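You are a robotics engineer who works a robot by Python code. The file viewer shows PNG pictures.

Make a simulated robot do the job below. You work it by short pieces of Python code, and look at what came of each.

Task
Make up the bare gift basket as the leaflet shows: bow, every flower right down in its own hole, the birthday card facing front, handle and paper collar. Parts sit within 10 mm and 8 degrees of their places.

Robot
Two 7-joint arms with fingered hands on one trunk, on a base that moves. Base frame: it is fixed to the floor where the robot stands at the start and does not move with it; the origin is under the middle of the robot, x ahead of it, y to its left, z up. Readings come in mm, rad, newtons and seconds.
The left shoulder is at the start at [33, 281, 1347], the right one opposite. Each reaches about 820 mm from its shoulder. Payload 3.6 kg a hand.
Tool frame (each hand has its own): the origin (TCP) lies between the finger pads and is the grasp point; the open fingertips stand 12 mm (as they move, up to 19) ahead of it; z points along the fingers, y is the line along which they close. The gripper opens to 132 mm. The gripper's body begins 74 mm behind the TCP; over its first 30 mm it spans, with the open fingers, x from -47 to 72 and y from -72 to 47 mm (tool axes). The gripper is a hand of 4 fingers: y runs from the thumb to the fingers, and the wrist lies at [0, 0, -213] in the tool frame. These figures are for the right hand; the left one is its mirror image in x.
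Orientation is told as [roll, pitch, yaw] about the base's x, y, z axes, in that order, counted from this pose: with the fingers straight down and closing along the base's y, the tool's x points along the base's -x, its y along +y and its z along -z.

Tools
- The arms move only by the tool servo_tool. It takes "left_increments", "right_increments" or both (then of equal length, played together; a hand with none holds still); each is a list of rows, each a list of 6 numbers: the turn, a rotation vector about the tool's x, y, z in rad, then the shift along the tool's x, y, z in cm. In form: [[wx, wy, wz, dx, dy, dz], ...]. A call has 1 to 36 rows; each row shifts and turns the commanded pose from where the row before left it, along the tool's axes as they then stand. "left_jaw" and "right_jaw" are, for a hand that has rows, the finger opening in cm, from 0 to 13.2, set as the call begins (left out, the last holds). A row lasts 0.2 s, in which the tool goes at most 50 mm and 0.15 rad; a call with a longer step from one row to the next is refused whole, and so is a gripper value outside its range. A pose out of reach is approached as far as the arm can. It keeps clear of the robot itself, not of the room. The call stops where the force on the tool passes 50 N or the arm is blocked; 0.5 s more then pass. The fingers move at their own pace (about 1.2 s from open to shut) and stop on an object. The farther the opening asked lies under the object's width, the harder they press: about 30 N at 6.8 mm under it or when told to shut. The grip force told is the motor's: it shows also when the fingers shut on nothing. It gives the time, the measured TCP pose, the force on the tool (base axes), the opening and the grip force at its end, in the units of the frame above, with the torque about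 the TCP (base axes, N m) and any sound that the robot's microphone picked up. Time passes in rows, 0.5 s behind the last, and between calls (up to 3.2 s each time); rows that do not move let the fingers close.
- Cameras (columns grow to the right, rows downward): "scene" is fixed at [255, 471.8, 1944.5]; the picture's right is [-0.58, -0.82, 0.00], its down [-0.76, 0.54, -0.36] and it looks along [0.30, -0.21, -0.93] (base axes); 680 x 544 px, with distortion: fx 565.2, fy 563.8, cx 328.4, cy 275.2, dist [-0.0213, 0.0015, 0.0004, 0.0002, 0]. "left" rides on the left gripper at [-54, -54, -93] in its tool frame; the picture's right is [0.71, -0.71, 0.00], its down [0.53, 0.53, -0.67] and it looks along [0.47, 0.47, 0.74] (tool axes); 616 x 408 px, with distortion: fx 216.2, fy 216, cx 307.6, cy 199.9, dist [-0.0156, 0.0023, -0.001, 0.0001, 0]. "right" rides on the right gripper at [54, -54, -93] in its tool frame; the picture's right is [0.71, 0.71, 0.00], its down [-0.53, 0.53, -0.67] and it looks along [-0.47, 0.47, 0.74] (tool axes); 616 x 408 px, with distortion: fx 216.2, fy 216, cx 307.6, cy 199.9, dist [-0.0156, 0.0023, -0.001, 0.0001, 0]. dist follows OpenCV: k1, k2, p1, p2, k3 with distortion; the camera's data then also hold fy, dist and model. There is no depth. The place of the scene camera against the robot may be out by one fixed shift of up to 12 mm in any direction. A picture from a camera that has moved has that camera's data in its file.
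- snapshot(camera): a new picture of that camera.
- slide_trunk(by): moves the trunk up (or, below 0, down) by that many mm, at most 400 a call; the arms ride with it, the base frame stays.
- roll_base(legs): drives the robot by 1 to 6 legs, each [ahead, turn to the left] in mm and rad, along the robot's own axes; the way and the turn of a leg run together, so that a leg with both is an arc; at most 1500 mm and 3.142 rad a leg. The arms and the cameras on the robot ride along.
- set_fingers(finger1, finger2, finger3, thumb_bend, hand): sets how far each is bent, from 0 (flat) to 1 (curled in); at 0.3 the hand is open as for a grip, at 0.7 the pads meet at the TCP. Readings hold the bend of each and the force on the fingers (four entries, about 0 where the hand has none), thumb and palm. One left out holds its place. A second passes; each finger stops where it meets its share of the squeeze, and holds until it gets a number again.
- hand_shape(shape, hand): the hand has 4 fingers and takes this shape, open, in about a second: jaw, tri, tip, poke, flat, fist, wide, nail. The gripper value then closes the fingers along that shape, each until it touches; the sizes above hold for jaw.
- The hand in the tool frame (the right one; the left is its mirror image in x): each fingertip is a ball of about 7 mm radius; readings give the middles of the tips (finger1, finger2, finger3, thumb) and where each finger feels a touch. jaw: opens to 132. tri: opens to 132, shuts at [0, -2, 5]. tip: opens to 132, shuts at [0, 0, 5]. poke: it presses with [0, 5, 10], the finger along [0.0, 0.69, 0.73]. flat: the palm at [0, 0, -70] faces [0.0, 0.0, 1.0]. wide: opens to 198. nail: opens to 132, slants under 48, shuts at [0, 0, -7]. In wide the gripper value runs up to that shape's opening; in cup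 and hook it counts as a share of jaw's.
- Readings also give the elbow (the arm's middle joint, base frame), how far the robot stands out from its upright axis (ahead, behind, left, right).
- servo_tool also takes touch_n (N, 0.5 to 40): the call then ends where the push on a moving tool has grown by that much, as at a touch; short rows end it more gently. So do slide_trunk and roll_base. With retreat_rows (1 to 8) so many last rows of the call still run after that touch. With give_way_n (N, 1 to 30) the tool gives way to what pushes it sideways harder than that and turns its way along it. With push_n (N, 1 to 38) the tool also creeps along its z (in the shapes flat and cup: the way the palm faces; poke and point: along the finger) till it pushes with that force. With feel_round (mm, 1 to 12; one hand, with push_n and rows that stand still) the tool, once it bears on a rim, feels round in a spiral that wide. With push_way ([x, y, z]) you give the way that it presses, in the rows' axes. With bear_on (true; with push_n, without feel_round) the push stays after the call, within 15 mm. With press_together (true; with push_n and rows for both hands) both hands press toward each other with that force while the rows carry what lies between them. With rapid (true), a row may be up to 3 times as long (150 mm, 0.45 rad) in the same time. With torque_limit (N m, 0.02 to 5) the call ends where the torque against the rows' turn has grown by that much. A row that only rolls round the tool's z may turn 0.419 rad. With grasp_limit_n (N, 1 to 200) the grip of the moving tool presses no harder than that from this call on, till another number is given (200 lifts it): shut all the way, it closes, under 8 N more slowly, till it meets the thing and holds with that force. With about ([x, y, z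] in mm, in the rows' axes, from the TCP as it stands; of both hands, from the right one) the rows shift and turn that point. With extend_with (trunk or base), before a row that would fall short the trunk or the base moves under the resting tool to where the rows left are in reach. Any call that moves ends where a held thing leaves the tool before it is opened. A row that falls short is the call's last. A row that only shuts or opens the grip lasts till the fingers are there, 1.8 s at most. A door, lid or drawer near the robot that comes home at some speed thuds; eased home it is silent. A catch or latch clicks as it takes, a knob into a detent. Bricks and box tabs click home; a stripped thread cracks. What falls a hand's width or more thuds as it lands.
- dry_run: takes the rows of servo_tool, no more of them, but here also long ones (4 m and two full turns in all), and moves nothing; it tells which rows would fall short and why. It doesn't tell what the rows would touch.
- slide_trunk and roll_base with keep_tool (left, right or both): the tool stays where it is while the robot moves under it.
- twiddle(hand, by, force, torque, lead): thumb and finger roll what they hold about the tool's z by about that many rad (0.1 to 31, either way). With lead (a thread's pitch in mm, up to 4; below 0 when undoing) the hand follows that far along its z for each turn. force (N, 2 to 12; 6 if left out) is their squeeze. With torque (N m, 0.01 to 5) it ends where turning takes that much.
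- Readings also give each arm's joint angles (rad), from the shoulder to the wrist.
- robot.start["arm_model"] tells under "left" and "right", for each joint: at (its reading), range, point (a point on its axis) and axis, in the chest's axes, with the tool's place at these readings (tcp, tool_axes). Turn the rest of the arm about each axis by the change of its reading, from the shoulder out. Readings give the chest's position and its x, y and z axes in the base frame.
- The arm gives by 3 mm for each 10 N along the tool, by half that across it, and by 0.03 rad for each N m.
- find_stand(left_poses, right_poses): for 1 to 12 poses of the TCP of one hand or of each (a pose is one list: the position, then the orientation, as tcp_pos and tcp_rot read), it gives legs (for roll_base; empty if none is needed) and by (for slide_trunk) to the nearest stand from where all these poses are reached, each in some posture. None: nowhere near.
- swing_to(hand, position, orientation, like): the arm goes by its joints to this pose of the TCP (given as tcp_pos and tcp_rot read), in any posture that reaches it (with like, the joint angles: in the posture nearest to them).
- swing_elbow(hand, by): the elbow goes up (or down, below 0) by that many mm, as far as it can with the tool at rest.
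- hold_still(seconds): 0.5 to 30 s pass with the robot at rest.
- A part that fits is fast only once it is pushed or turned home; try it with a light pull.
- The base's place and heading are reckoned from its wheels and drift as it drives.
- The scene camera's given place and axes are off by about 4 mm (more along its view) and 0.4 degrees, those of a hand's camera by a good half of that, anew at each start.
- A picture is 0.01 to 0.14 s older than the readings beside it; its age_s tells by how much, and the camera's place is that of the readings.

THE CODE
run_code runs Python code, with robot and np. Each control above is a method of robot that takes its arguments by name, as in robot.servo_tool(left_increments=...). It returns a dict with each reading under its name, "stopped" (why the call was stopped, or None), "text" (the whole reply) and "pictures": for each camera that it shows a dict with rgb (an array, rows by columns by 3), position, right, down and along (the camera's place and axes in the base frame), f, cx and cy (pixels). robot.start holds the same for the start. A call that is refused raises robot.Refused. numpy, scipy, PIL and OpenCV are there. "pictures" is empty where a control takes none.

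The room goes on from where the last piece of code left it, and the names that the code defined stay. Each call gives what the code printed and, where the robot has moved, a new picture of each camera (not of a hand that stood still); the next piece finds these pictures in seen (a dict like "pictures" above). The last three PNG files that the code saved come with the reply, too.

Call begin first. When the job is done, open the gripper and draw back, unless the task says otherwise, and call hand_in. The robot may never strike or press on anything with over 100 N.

Request:
begin()

```text
The code runs in /workdir/runs/start0.
time_s: 0.0
left_tcp_pos: [358.9, 372.9, 1107.1]
left_tcp_rot: [0.0, -0.002, -0.002]
left_wrist_force: [-0.4, -0.3, 0.3]
left_ft_torque: [-0.01, 0.01, 0.01]
left_width: 132.0
left_grasp_force: 0.0
left_shape: jaw
left_bend: [0.3, 0.3, 0.3, 0.3]
left_finger forces: [0.0, 0.0, 0.1, 0.1, 0.0, 0.0]
left_fingertips: [[-74.0, 0.0, 4.2], [0.1, 72.7, 5.6], [72.9, 0.1, 5.1], [0.2, -73.4, 5.1]]
left_joint angles: [0.702, 1.426, -0.721, 2.149, -1.641, 1.548, -0.712]
left_elbow: [148.8, 572.0, 1330.8]
right_tcp_pos: [353.9, -33.6, 1232.5]
right_tcp_rot: [0.0, 0.001, -0.001]
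right_wrist_force: [-0.9, -0.7, -0.2]
right_ft_torque: [-0.02, 0.03, 0.0]
right_width: 131.9
right_grasp_force: 0.1
right_shape: jaw
right_bend: [0.3, 0.3, 0.3, 0.3]
right_finger forces: [0.0, 0.0, 0.0, 0.0, 0.1, 0.1]
right_fingertips: [[71.7, 0.0, 4.3], [-0.6, 71.7, 5.6], [-72.1, 0.4, 4.7], [0.0, -72.9, 4.9]]
right_joint angles: [2.164, 0.632, -1.756, 1.868, -0.986, 1.145, 3.007]
right_elbow: [292.4, -295.8, 1550.8]
trunk travel left (down, up): [-618.0, 57.0]
robot x, y, heading: [-2.7, 1.8, 0.0]
stands out: [439.0, 258.0, 640.0, 361.0]
chest position: [1.1, -0.3, 1341.0]
chest axes: [[1.0, 0.0001, -0.0016], [-0.0001, 1.0, 0.0], [0.0016, 0.0, 1.0]]
at 0 s; pictures: scene, right, left
```

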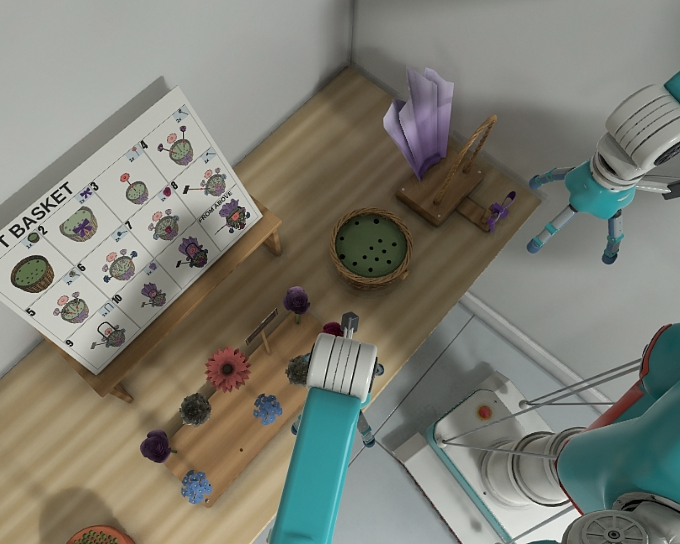

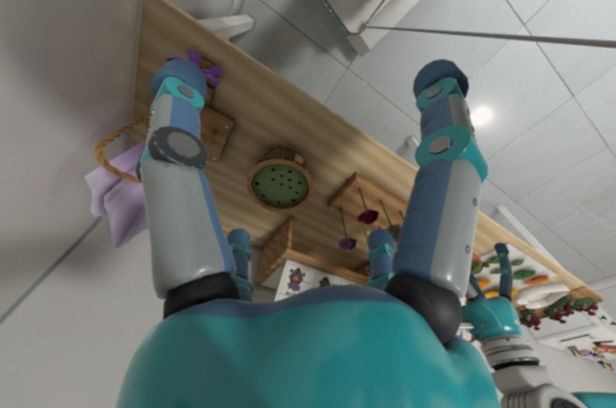

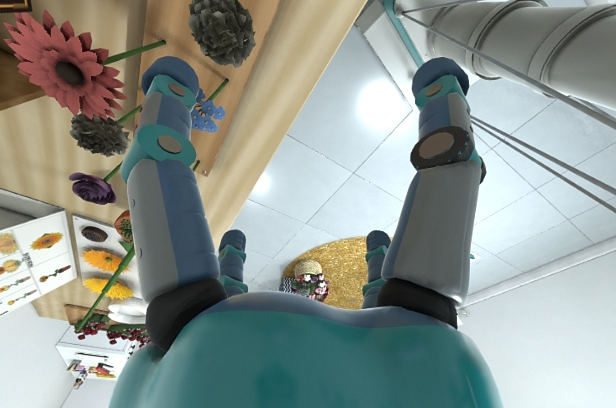

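```python
from PIL import Image
import cv2, os
print(robot.start.keys())
P=robot.start['pictures']
for k,v in P.items():
    print(k,{a:b for a,b in v.items() if a!='rgb'})
print(robot.start['arm_model'])
im=P['scene']['rgb']
def crop(im,x0,y0,x1,y1,s,name):
    Image.fromarray(im[y0:y1,x0:x1]).resize(((x1-x0)*s,(y1-y0)*s),Image.BICUBIC).save(name)
crop(im,0,80,290,400,4,'a.png')
crop(im,310,50,550,300,5,'b.png')
crop(im,120,270,400,520,4,'c.png')
print(os.getcwd(), os.listdir('.'))
```

```text
dict_keys(['stopped', 'text', 'time_s', 'left_tcp_pos', 'left_tcp_rot', 'left_wrist_force', 'left_ft_torque', 'left_width', 'left_grasp_force', 'left_shape', 'left_bend', 'left_finger forces', 'left_fingertips', 'left_joint angles', 'left_elbow', 'right_tcp_pos', 'right_tcp_rot', 'right_wrist_force', 'right_ft_torque', 'right_width', 'right_grasp_force', 'right_shape', 'right_bend', 'right_finger forces', 'right_fingertips', 'right_joint angles', 'right_elbow', 'trunk travel left (down, up)', 'robot x, y, heading', 'stands out', 'chest position', 'chest axes', 'pictures', 'arm_model'])
scene {'position': array([ 255. ,  471.8, 1944.5]), 'right': array([-0.5791, -0.8153,  0.    ]), 'down': array([-0.7599,  0.5397, -0.3624]), 'along': array([ 0.2955, -0.2099, -0.932 ]), 'f': 565.2, 'cx': 328.4, 'cy': 275.2, 'fy': 563.8, 'dist': array([-0.0213,  0.0015,  0.0004,  0.0002,  0.    ]), 'model': 'radial', 'age_s': 0.11}
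right {'position': array([ 299.8,  -86. , 1327.7]), 'right': array([-7.056e-01,  7.086e-01,  4.000e-04]), 'down': array([0.528 , 0.5253, 0.6673]), 'along': array([ 0.4727,  0.4711, -0.7448]), 'f': 216.2, 'cx': 307.6, 'cy': 199.9, 'fy': 216.0, 'dist': array([-0.0156,  0.0023, -0.001 ,  0.0001,  0.    ]), 'model': 'radial', 'age_s': 0.124}
left {'position': array([ 412.2,  319.6, 1201.1]), 'right': array([-0.7075, -0.7067,  0.0017]), 'down': array([-0.5257,  0.5278,  0.6671]), 'along': array([-0.4724,  0.4711, -0.745 ]), 'f': 216.2, 'cx': 307.6, 'cy': 199.9, 'fy': 216.0, 'dist': array([-0.0156,  0.0023, -0.001 ,  0.0001,  0.    ]), 'model': 'radial', 'age_s': 0.103}
{'left': {'at': [0.70215, 1.42681, -0.72134, 2.1478, -1.64061, 1.54863, -0.71192], 'range': [[-1.15192, 2.96706], [-0.40143, 2.56563], [-2.56563, 2.56563], [0.03491, 2.51327], [-2.86234, 2.86234], [-2.00713, 2.00713], [-3.00197, 3.00197]], 'point': [[19.0, 214.5, 1.5], [32.0, 281.1, 6.1], [57.9, 371.0, 1.7], [146.5, 572.4, -9.9], [228.6, 521.5, -13.9], [356.3, 373.1, -17.9], [356.4, 373.1, -72.9]], 'axis': [[0.0002, -0.9553, -0.2956], [0.763, -0.1909, 0.6176], [-0.2775, -0.9596, 0.0462], [-0.0655, -0.0291, -0.9974], [-0.6519, 0.758, 0.0207], [0.7582, 0.652, 0.0011], [-0.0018, 0.0004, 1.0]], 'slides': [False, False, False, False, False, False, False], 'tcp': [356.7, 373.0, -230.8], 'tool_axes': [[-1.0, 0.0016, -0.0018], [0.0016, 1.0, -0.0004], [0.0018, -0.0004, -1.0]]}, 'right': {'at': [2.16421, 0.63181, -1.75563, 1.86698, -0.98698, 1.14406, 3.00755], 'range': [[-1.15192, 2.96706], [-0.40143, 2.56563], [-2.56563, 2.56563], [0.03491, 2.51327], [-2.86234, 2.86234], [-2.00713, 2.00713], [-3.00197, 3.00197]], 'point': [[19.0, -214.6, 1.5], [35.6, -273.4, 31.4], [109.0, -287.9, 87.8], [290.8, -295.6, 212.0], [327.2,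 -209.2, 188.5], [351.4, -32.6, 107.5], [351.5, -32.6, 52.5]], 'axis': [[-0.0002, -0.9554, 0.2955], [0.5598, -0.245, -0.7916], [0.7834, -0.155, 0.6019], [-0.5006, 0.4167, 0.7588], [0.1237, 0.902, -0.4137], [-0.9908, 0.1353, -0.0015], [0.0015, 0.0, -1.0]], 'slides': [False, False, False, False, False, False, False], 'tcp': [351.7, -32.6, -105.4], 'tool_axes': [[-1.0, 0.0016, -0.0015], [0.0016, 1.0, 0.0], [0.0015, 0.0, -1.0]]}}
/workdir/runs/start0 ['now.json', '.link', '.new', 'a.png', '.mark', 'c.png', '.shown', 'printed.txt', 'pics', 'b.png']
at 0 s; pictures: a.png, b.png, c.png
```

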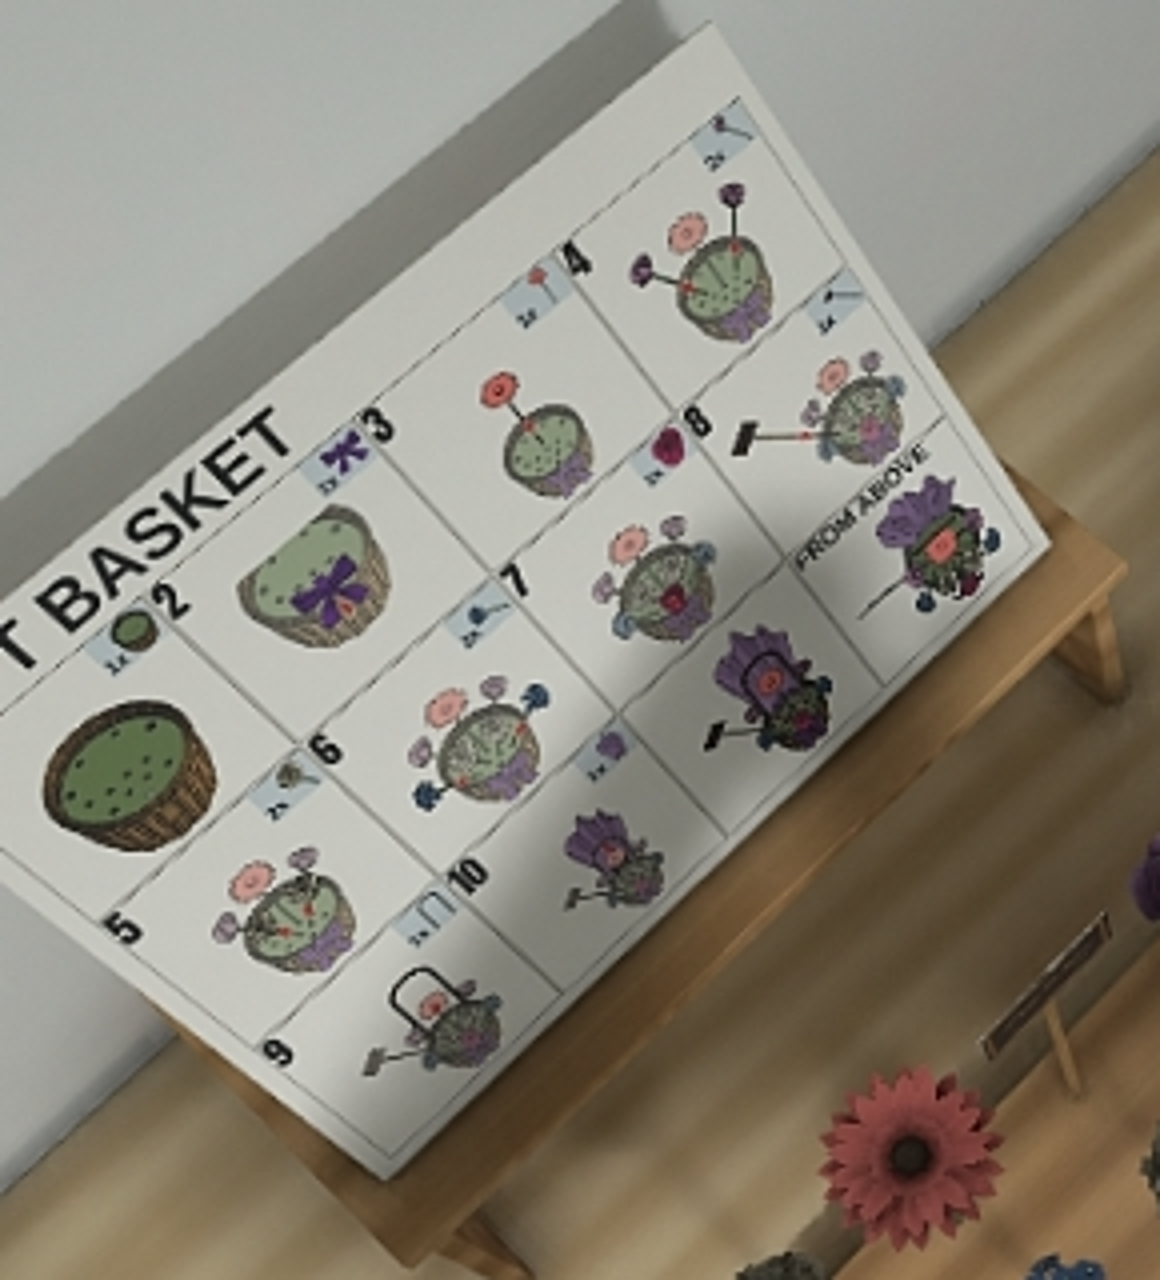

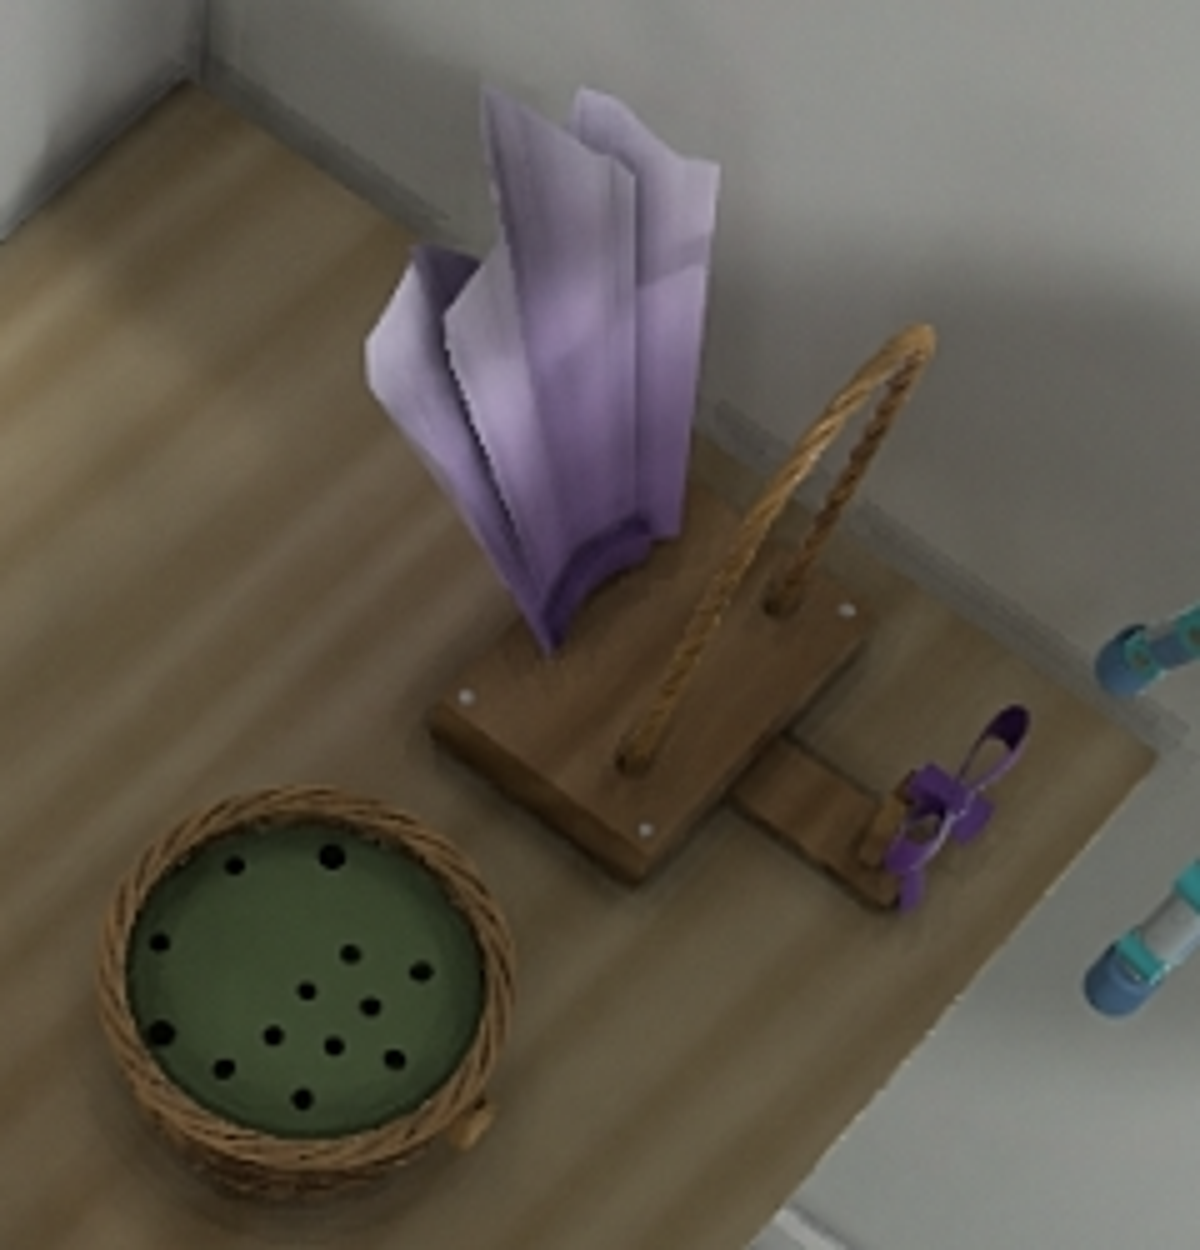

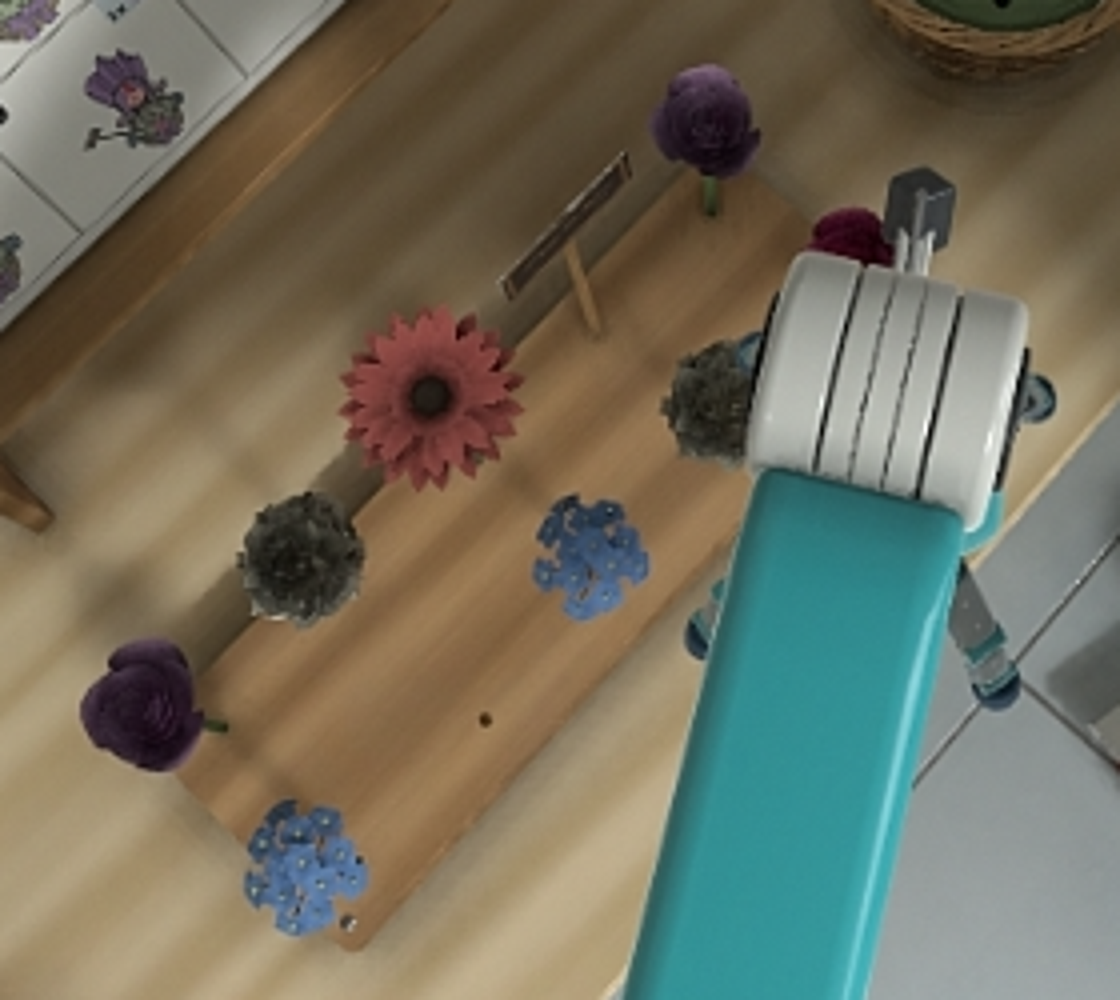

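```python
from scipy.spatial.transform import Rotation as Rot
import pickle, time
np.set_printoptions(precision=1,suppress=True,linewidth=160)
R0=np.diag([-1.,1,-1])
def rpy2R(r): return Rot.from_euler('xyz',r).as_matrix()@R0
def R2rpy(R): return Rot.from_matrix(R@R0).as_euler('xyz')
def K(c): return np.array([[c['f'],0,c['cx']],[0,c['fy'],c['cy']],[0,0,1.]])
def CR(c):
    M=np.array([c['right'],c['down'],c['along']],float).T
    u,s,vt=np.linalg.svd(M); return u@vt
def ray(c,uv):
    p=cv2.undistortPoints(np.array([[uv]],float),K(c),np.array(c['dist'],float))[0,0]
    d=CR(c)@np.array([p[0],p[1],1]); return np.array(c['position'],float),d/np.linalg.norm(d)
def proj(c,X):
    X=np.atleast_2d(np.array(X,float)); Y=(X-c['position'])@CR(c)
    return cv2.projectPoints(Y,np.zeros(3),np.zeros(3),K(c),np.array(c['dist'],float))[0][:,0]
def onz(c,uv,z):
    o,d=ray(c,uv); return o+d*(z-o[2])/d[2]
def onplane(c,uv,p,n):
    o,d=ray(c,uv); return o+d*np.dot(np.array(p)-o,n)/np.dot(d,n)
def tri(obs):
    A=np.zeros((3,3));b=np.zeros(3);rs=[]
    for c,uv in obs:
        o,d=ray(c,uv);M=np.eye(3)-np.outer(d,d);A+=M;b+=M@o;rs.append((o,M))
    X=np.linalg.solve(A,b)
    return X,np.array([np.linalg.norm(M@(X-o)) for o,M in rs])
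S0=P['scene'];Rr0=P['right'];L0=P['left']
print('basket',tri([(S0,(371,246)),(Rr0,(280,184))]))
print('gerbera',tri([(S0,(227.5,369)),(L0,(68,72))]))
print('purple far',tri([(S0,(156,446)),(L0,(93,187))]))
print('purple near',tri([(S0,(296,300)),(Rr0,(347,243))]))
print('table corner',tri([(S0,(541,201)),(Rr0,(145,-5))]))
print('handle top',tri([(S0,(490,122)),(Rr0,(100,148))]))
print('bow',tri([(S0,(500,212)),(Rr0,(195,68))]))
crop(Rr0['rgb'],60,0,420,310,3,'a.png')
crop(L0['rgb'],0,0,300,400,3,'b.png')
```

```text
basket (array([603.4, 115.3, 861.9]), array([3.4, 3.4]))
gerbera (array([523. , 494.5, 991. ]), array([6.4, 6.4]))
purple far (array([487.6, 663. , 965.6]), array([5.4, 5.4]))
purple near (array([561. , 327.6, 969.1]), array([2.2, 2.2]))
table corner (array([ 494.4, -311. ,  776.4]), array([6.1, 6.1]))
handle top (array([ 631.7, -191.1, 1026.5]), array([10.2, 10.2]))
bow (array([ 515.4, -178.5,  834. ]), array([6.1, 6.1]))
at 0 s; pictures: a.png, b.png
```

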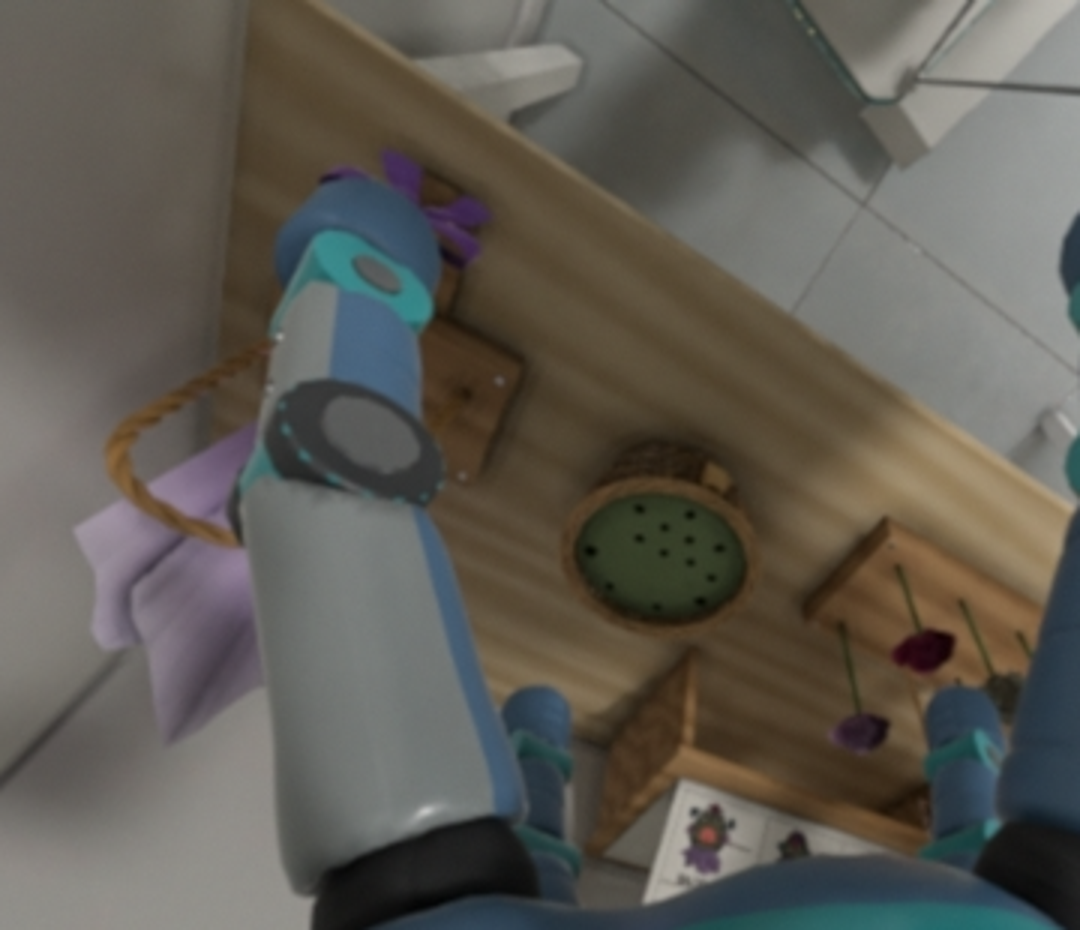

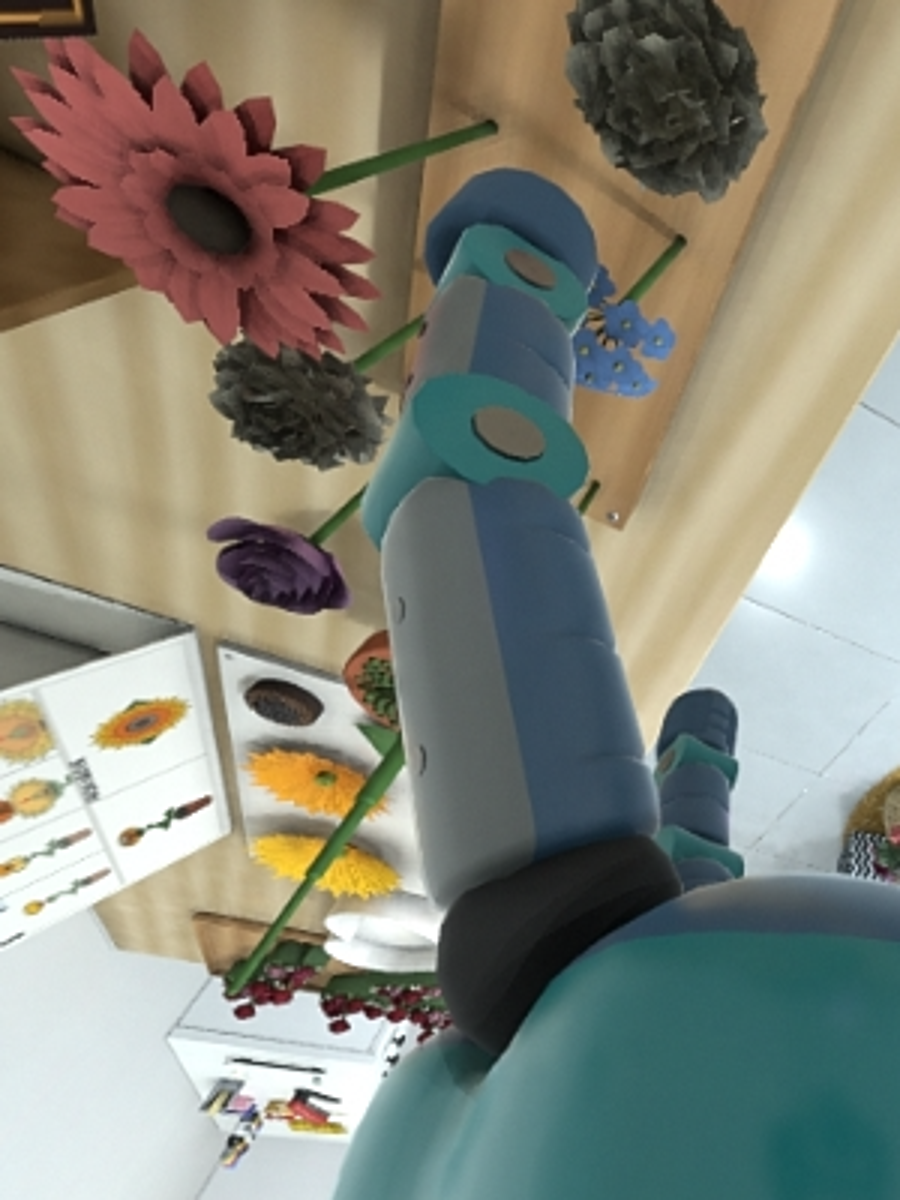

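```python
ST=dict(robot.start)
def upd(r):
    for k,v in r.items():
        if k not in('pictures',): ST[k]=v
    return r
def pose(h): return np.array(ST[h+'_tcp_pos'],float),rpy2R(ST[h+'_tcp_rot'])
print('leaf BR',tri([(S0,(262.5,216)),(Rr0,(287,260))]))
for uv in [(541,201),(462,297),(400,372),(275,517),(348,66),(0,378),(243,163)]:
    print(uv,onz(S0,uv,780))
zb=tri([(S0,(262.5,216)),(Rr0,(287,260))])[0][2]
print(onz(S0,(97,374.5),zb))
print([m for m in dir(robot) if not m.startswith('_')])
```

```text
leaf BR (array([749.6, 279.4, 956.5]), array([5.2, 5.2]))
(541, 201) [ 488.6 -303.8  780. ]
(462, 297) [413.9   1.7 780. ]
(400, 372) [362.2 213.5 780. ]
(275, 517) [280.  578.6 780. ]
(348, 66) [1070.6 -169.8  780. ]
(0, 378) [832.4 899.5 780. ]
(243, 163) [979.1 208.9 780. ]
[651.  690.8 956.5]
['Refused', 'start']
at 0 s; pictures: none, as the robot has not moved
```

```python
A=np.radians(13.3)
U=np.array([np.cos(A),np.sin(A),0]);V=np.array([-np.sin(A),np.cos(A),0]);Z=np.array([0,0,1.])
BR=np.array([749.6,279.4,956.5])
TR=onplane(S0,(177.5,85),BR,V);print(TR,np.linalg.norm(TR-BR),np.degrees(np.arctan2((TR-BR)[2],(TR-BR)@U)))
CAMT={'left':dict(p=np.array([-54,-54,-93.]),r=[.7071,-.7071,0],d=[.527,.527,-.667],a=[.472,.472,.745]),
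      'right':dict(p=np.array([54,-54,-93.]),r=[.7071,.7071,0],d=[-.527,.527,-.667],a=[-.472,.472,.745])}
def camR(h):
    c=CAMT[h];M=np.array([c['r'],c['d'],c['a']]).T;u,s,vt=np.linalg.svd(M);return u@vt
def unit(v): v=np.array(v,float);return v/np.linalg.norm(v)
def look_pose(h,campos,target,down):
    a=unit(np.array(target)-campos);d=unit(np.array(down)-a*np.dot(down,a));r=np.cross(d,a)
    R=np.array([r,d,a]).T@camR(h).T
    return campos-R@CAMT[h]['p'],R
def rows_to(p0,Rm0,p1,Rm1,step=40,rstep=0.13,nmin=1):
    rv=Rot.from_matrix(Rm0.T@Rm1).as_rotvec()
    n=int(max(nmin,np.ceil(np.linalg.norm(p1-p0)/step),np.ceil(np.linalg.norm(rv)/rstep)))
    rows=[];Rc=Rm0.copy();dR=Rot.from_rotvec(rv/n).as_matrix()
    for i in range(n):
        rows.append(list(rv/n)+list(Rc.T@(p1-p0)/n/10));Rc=Rc@dR
    return rows
def dry(h,wps,**k):
    p,R=pose(h);rows=[]
    for p1,R1 in wps:
        rows+=rows_to(p,R,np.array(p1,float),R1,step=100,rstep=0.35);p,R=np.array(p1,float),R1
    r=robot.dry_run(**{h+'_increments':rows},**k);return r
up=unit(TR-BR);LN=np.cross(up,V)
if LN[2]<0: LN=-LN
print(LN)
LC=BR+V*212+up*np.linalg.norm(TR-BR)/2
for dn in [-up,up,V,-V]:
    p,R=look_pose('left',LC+LN*260,LC,dn)
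    print(p,R2rpy(R),R[:,2].round(2))
    r=dry('left',[(p,R)]);print(r['text'])
```

```text
[ 896.4  314.1 1211.7] 296.44478101812075 59.40957067048036
[-0.8 -0.2  0.5]
[ 659.7  476.  1159.7] [-1.8 -0.8  2. ] [0.9 0.2 0.2]
every row is in reach
left fingertips at the last pose, as now bent (base frame): [[641.0, 525.0, 1213.0], [661.0, 530.0, 1112.0], [685.0, 429.0, 1112.0], [665.0, 425.0, 1213.0]]
[ 654.6  474.8 1150.8] [ 0.2  0.2 -2.1] [ 0.3  0.1 -0.9]
left hand would fall short: row 6, 7 (row 6: joint 7 at its end (1 is at the shoulder); short by 7.0 mm and 0.052 rad; another posture of the arm reaches the last pose; with extend_with the robot looks for a place from which the rows are in reach)
left fingertips at the last pose, as now bent (base frame): [[618.0, 414.0, 1132.0], [714.0, 437.0, 1163.0], [691.0, 537.0, 1163.0], [595.0, 514.0, 1132.0]]
[ 658.3  470.4 1155.2] [ 0.8 -1.  -1.4] [ 0.8 -0.5 -0.4]
every row is in reach
left fingertips at the last pose, as now bent (base frame): [[667.0, 430.0, 1217.0], [706.0, 518.0, 1182.0], [655.0, 506.0, 1093.0], [615.0, 418.0, 1128.0]]
[ 656.   480.4 1155.2] [-1.2  0.4  2.8] [ 0.5  0.8 -0.4]
every row is in reach
left fingertips at the last pose, as now bent (base frame): [[593.0, 509.0, 1128.0], [669.0, 448.0, 1093.0], [720.0, 460.0, 1182.0], [645.0, 521.0, 1217.0]]
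at 0 s; pictures: scene
```

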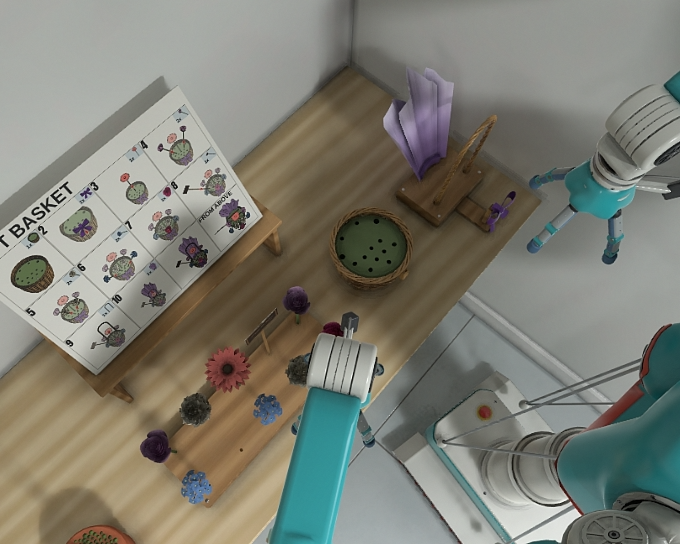

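```python
SHOTS=[]
def brief(r,h):
    print('stop:',r.get('stopped'),'| pos',np.array(r[h+'_tcp_pos']),'rot',r[h+'_tcp_rot'],'F',r[h+'_wrist_force'],'w',r[h+'_width'],'g',r[h+'_grasp_force'],'elb',r[h+'_elbow'], 'snd',r.get('sound',r.get('heard')))
def go(h,wps,step=40,rstep=0.13,jaw=None,quiet=False,tail=0,**k):
    p,R=pose(h);rows=[]
    for p1,R1 in wps:
        p1=np.array(p1,float)
        if R1 is None: R1=R
        rows+=rows_to(p,R,p1,R1,step,rstep);p,R=p1,R1
    rows+=[[0]*6]*tail
    for i in range(0,len(rows),36):
        kw=dict(k)
        if jaw is not None and i==0: kw[h+'_jaw']=jaw
        r=upd(robot.servo_tool(**{h+'_increments':[[float(x) for x in q] for q in rows[i:i+36]]},**kw))
        if r['stopped']: break
    if not quiet: brief(r,h);print('   err',pose(h)[0]-p,np.degrees(Rot.from_matrix(pose(h)[1]@R.T).as_rotvec()))
    return r
def snap(cam):
    r=robot.snapshot(camera=cam);c=r['pictures'][cam];SHOTS.append(c);return c
def rect(c,o,ex,ey,w,h,s,name=None):
    gx,gy=np.meshgrid(np.arange(int(w*s))/s,np.arange(int(h*s))/s)
    X=o+gx[...,None]*ex+gy[...,None]*ey
    Y=(X-c['position'])@CR(c);x=Y[...,0]/Y[...,2];y=Y[...,1]/Y[...,2];r2=x*x+y*y;k1,k2,p1,p2,k3=c['dist']
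    f=1+k1*r2+k2*r2*r2
    u=(x*f+2*p1*x*y+p2*(r2+2*x*x))*c['f']+c['cx'];v=(y*f+p1*(r2+2*y*y)+2*p2*x*y)*c['fy']+c['cy']
    u[Y[...,2]<1]=-10
    out=cv2.remap(c['rgb'],u.astype(np.float32),v.astype(np.float32),cv2.INTER_CUBIC)
    if name: Image.fromarray(out).save(name)
    return out
p0,Rc=pose('left')
p,R=look_pose('left',LC+LN*260,LC,V)
r=go('left',[(p0+[0,0,90],None),(p+[-60,0,30],R),(p,R)])
print(r['text'])
c=snap('left');print(len(SHOTS)-1)
_=rect(c,TR+V*440+up*10,-V,-up,460,320,3,'a.png')
```

```text
stop: None | pos [ 657.9  470.3 1155.7] rot [0.766, -1.014, -1.42] F [0.0, -0.3, 0.6] w 132.0 g 0.0 elb [212.4, 502.0, 1215.4] snd None
   err [-0.4 -0.1  0.5] [-0.   0.2  0.1]
time_s: 4.8
left_tcp_pos: [657.9, 470.3, 1155.7]
left_tcp_rot: [0.766, -1.014, -1.42]
left_wrist_force: [0.0, -0.3, 0.6]
left_ft_torque: [-0.04, 0.02, 0.01]
left_width: 132.0
left_grasp_force: 0.0
left_shape: jaw
left_bend: [0.3, 0.3, 0.3, 0.3]
left_finger forces: [0.0, 0.0, 0.0, 0.1, 0.0, 0.0]
left_fingertips: [[-74.0, 0.0, 4.2], [0.1, 72.7, 5.6], [72.9, 0.1, 5.1], [0.2, -73.4, 5.1]]
left_joint angles: [0.648, 0.888, -0.112, 0.988, -1.381, 0.929, -3.004]
left_elbow: [212.4, 502.0, 1215.4]
right_tcp_pos: [353.5, -32.7, 1232.0]
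right_tcp_rot: [0.0, 0.001, -0.001]
right_wrist_force: [-0.3, 0.5, -0.8]
right_ft_torque: [-0.03, 0.0, 0.03]
right_width: 131.9
right_grasp_force: 0.2
right_shape: jaw
right_bend: [0.3, 0.3, 0.3, 0.3]
right_finger forces: [0.1, 0.0, 0.0, 0.1, 0.0, 0.0]
right_fingertips: [[71.7, 0.0, 4.3], [-0.6, 71.7, 5.6], [-72.1, 0.4, 4.7], [0.0, -72.9, 4.9]]
right_joint angles: [2.164, 0.632, -1.756, 1.868, -0.986, 1.145, 3.007]
right_elbow: [291.2, -294.8, 1551.0]
left joints allow a turn about the tool's z of: [0.0, -6.283]
trunk travel left (down, up): [-618.0, 57.0]
robot x, y, heading: [-2.7, 1.8, 0.0]
stands out: [717.0, 257.0, 639.0, 361.0]
chest position: [1.4, -0.0, 1340.4]
chest axes: [[1.0, 0.0001, -0.0017], [-0.0001, 1.0, 0.0001], [0.0017, -0.0001, 1.0]]
0
at 5 s; pictures: scene, left, a.png
```

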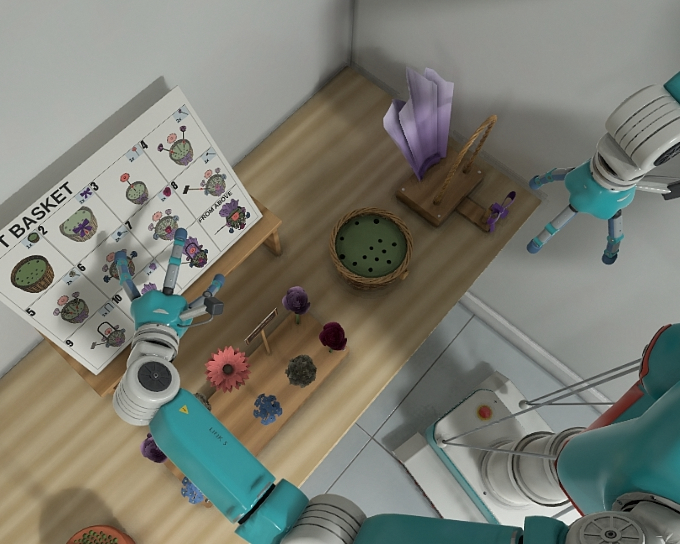

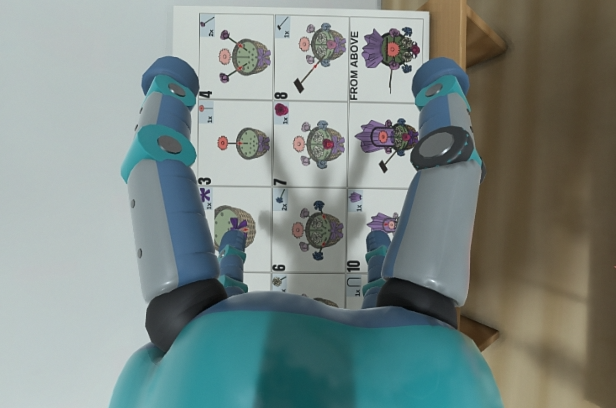

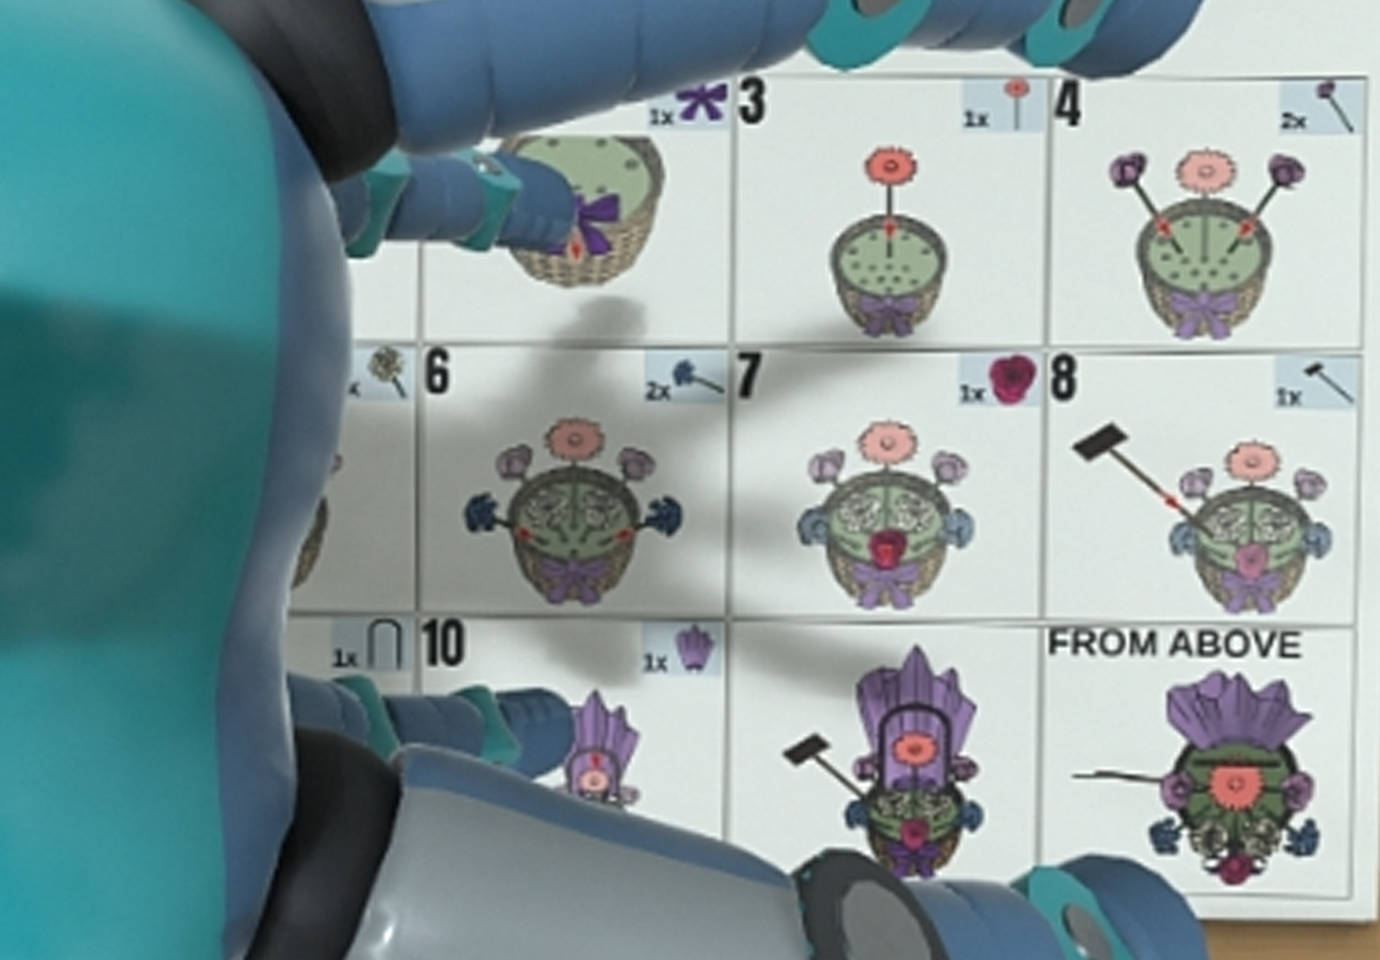

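```python
def uvz(X): X=np.array(X,float);return np.array([X@U,X@V,X[2]])
def W(u,v,z): return U*u+V*v+Z*z
S1=seen['scene']
crop(S1['rgb'],360,270,680,544,3,'a.png')
crop(Rr0['rgb'],130,0,450,160,4,'b.png')
for uv in [(466,304),(520,350),(590,410)]: print('skirting floor',uvz(onz(S1,uv,0)))
print('foot',uvz(onz(Rr0,(253,24),0)),uvz(onz(Rr0,(253,20),30)))
print('base corner',uvz(onz(Rr0,(360,54),50)),uvz(onz(Rr0,(350,33),250)))
for uv,z in [((380,450),100),((497,372),300),((427,432),300),((484,412),300),((505,472),350)]: print(uv,uvz(onz(S1,uv,z)))
print('table edge u',uvz(onz(S1,(400,372),780)),'corner',uvz(onz(S1,(541,201),780)), 'wall corner',uvz(onz(S1,(352,62),780)))
print(uvz(ST['right_elbow']),uvz(ST['right_tcp_pos']))
```

```text
skirting floor [ 407.3 -412.4    0. ]
skirting floor [ 162.7 -400.     0. ]
skirting floor [-135.7 -384.1    0. ]
foot [ 457.8 -345.     0. ] [ 439.9 -346.3   30. ]
base corner [282.3 159.6  50. ] [247.4  30.5 250. ]
(380, 450) [320.4 197.1 100. ]
(497, 372) [ 206. -177.  300.]
(427, 432) [255.7  93.9 300. ]
(484, 412) [167.  -57.6 300. ]
(505, 472) [ 37.5  48.1 350. ]
table edge u [401.6 124.5 780. ] corner [ 405.6 -408.   780. ] wall corner [1003.6 -428.4  780. ]
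[ 215.6 -353.9 1551. ] [ 336.5 -113.1 1232. ]
at 5 s; pictures: a.png, b.png
```

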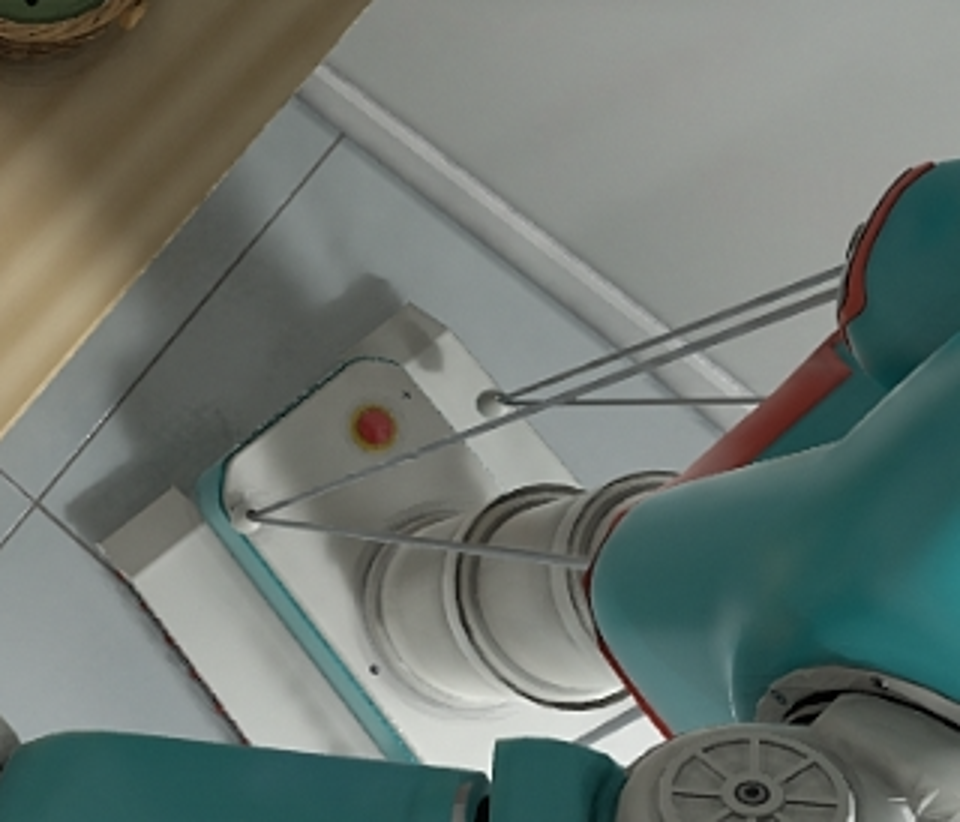

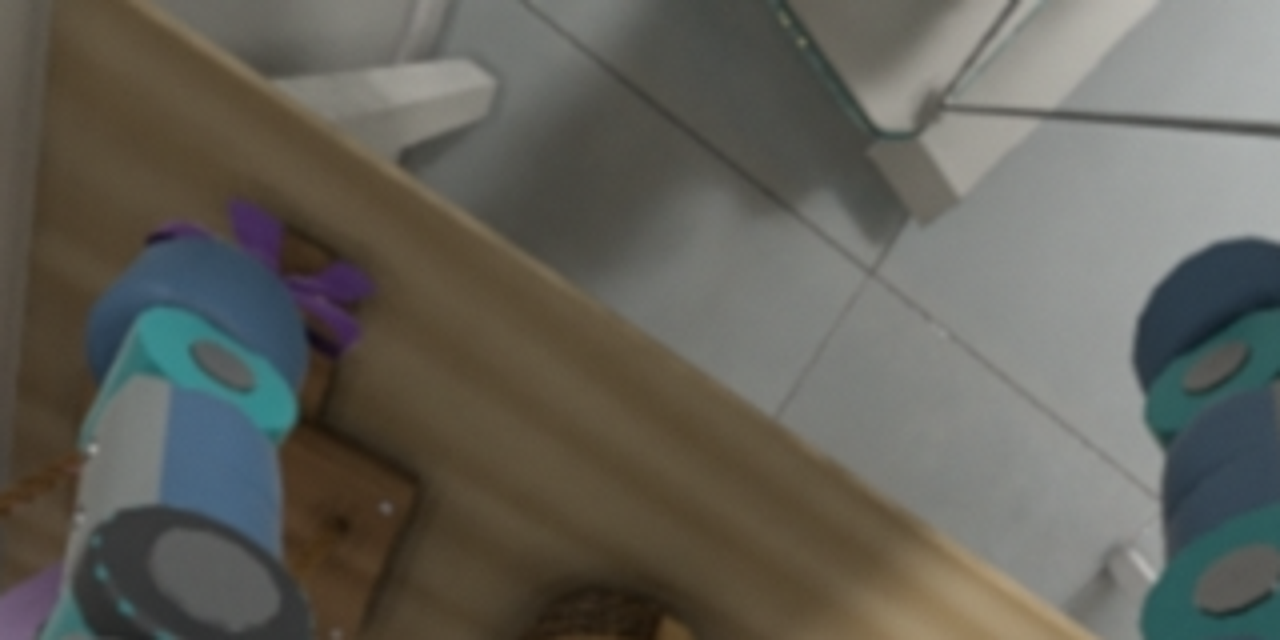

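```python
p,R=pose('left')
r=go('left',[(p+[-120,-20,40],None),([340,360,1200],rpy2R([0,0,0]))])
r=upd(robot.roll_base(legs=[[0,0.55],[178,0],[0,-0.55+A]]))
print(r['text'])
```

```text
stop: None | pos [ 337.9  360.8 1200.7] rot [0.003, 0.001, -0.006] F [0.4, 0.1, 0.6] w 132.0 g 0.1 elb [151.7, 570.6, 1352.3] snd None
   err [-2.1  0.8  0.7] [ 0.2  0.1 -0.3]
time_s: 13.2
left_tcp_pos: [390.0, 526.6, 1201.1]
left_tcp_rot: [0.006, 0.001, 0.238]
left_wrist_force: [0.0, 0.1, 0.2]
left_ft_torque: [0.0, -0.02, 0.02]
left_width: 132.0
left_grasp_force: 0.0
left_shape: jaw
left_bend: [0.3, 0.3, 0.3, 0.3]
left_finger forces: [0.0, 0.0, 0.0, 0.0, 0.0, 0.1]
left_fingertips: [[-74.0, 0.0, 4.2], [0.1, 72.7, 5.6], [72.9, 0.1, 5.1], [0.2, -73.4, 5.1]]
left_joint angles: [0.777, 1.44, -0.471, 2.211, -1.428, 1.792, -0.627]
left_elbow: [159.8, 684.1, 1349.6]
right_tcp_pos: [498.3, 147.6, 1232.8]
right_tcp_rot: [0.0, 0.002, 0.242]
right_wrist_force: [-0.5, -0.4, 0.3]
right_ft_torque: [-0.03, 0.0, -0.03]
right_width: 131.9
right_grasp_force: 0.1
right_shape: jaw
right_bend: [0.3, 0.3, 0.3, 0.3]
right_finger forces: [0.0, 0.0, 0.0, 0.0, 0.0, 0.0]
right_fingertips: [[71.7, 0.0, 4.3], [-0.6, 71.7, 5.6], [-72.1, 0.4, 4.7], [0.0, -72.9, 4.9]]
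right_joint angles: [2.166, 0.634, -1.756, 1.868, -0.984, 1.145, 3.005]
right_elbow: [504.5, -122.0, 1551.5]
trunk travel left (down, up): [-617.0, 58.0]
robot x, y, heading: [146.5, 94.5, 0.245]
stands out: [433.0, 252.0, 640.0, 361.0]
chest position: [147.6, 94.7, 1340.2]
chest axes: [[0.9704, 0.2415, -0.0012], [-0.2415, 0.9704, -0.0001], [0.0012, 0.0004, 1.0]]
at 13 s; pictures: scene, right, left
```

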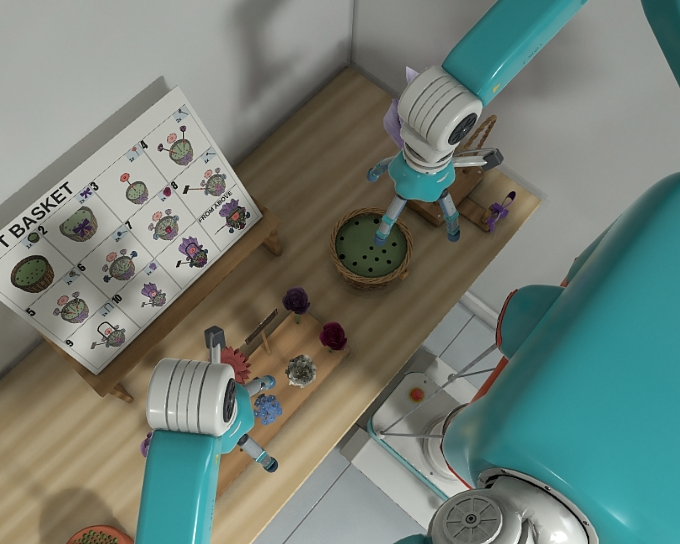

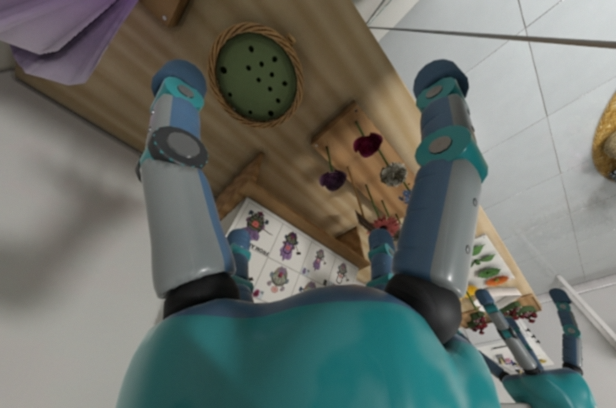

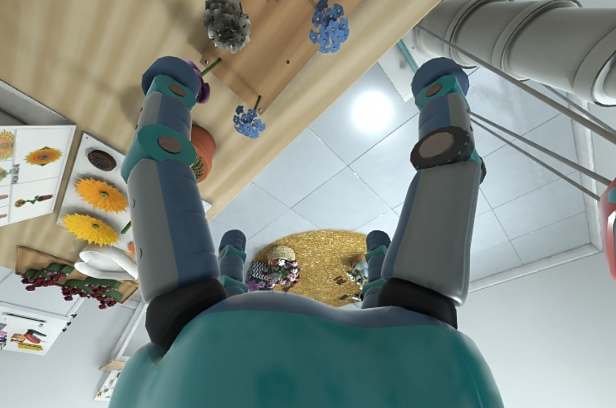

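```python
r=upd(robot.hand_shape(shape='wide',hand='left'));print(r['left_fingertips'],r['left_bend'])
RL=np.array([-up,V,-LN]).T;print(np.linalg.det(RL))
p=LC+LN*110
print(dry('left',[(p+[-60,0,30],RL),(p,RL)])['text'])
r=go('left',[(p+[-60,0,30],RL),(p,RL)])
c1=snap('left')
_=rect(c1,TR+V*440+up*10,-V,-up,460,320,3,'a.png')
r=go('left',[(p+V*110,RL)])
c2=snap('left')
_=rect(c2,TR+V*440+up*10,-V,-up,460,320,3,'b.png')
```

```text
[[-103.1, -0.2, -15.0], [-0.2, 101.9, -14.5], [102.2, 0.2, -15.5], [-0.2, -101.5, -17.2]] [0.0, 0.0, 0.0, 0.07]
0.9999999999999998
every row is in reach
left fingertips at the last pose, as now bent (base frame): [[719.0, 490.0, 1235.0], [646.0, 577.0, 1147.0], [618.0, 466.0, 1060.0], [691.0, 378.0, 1148.0]]
stop: None | pos [ 682.6  480.2 1140.1] rot [-0.007, -1.034, 0.236] F [0.5, -0.2, 0.4] w 196.8 g 0.1 elb [275.9, 613.0, 1221.7] snd None
   err [ 0.5 -1.1  0. ] [-0.2  0.1 -0.1]
stop: None | pos [ 655.8  588.4 1140.9] rot [0.002, -1.04, 0.229] F [-1.1, 0.7, 0.9] w 196.6 g 0.1 elb [209.5, 659.9, 1254.8] snd None
   err [-1.   0.1  0.8] [ 0.1 -0.2 -0.1]
at 18 s; pictures: scene, left, a.png, b.png
```

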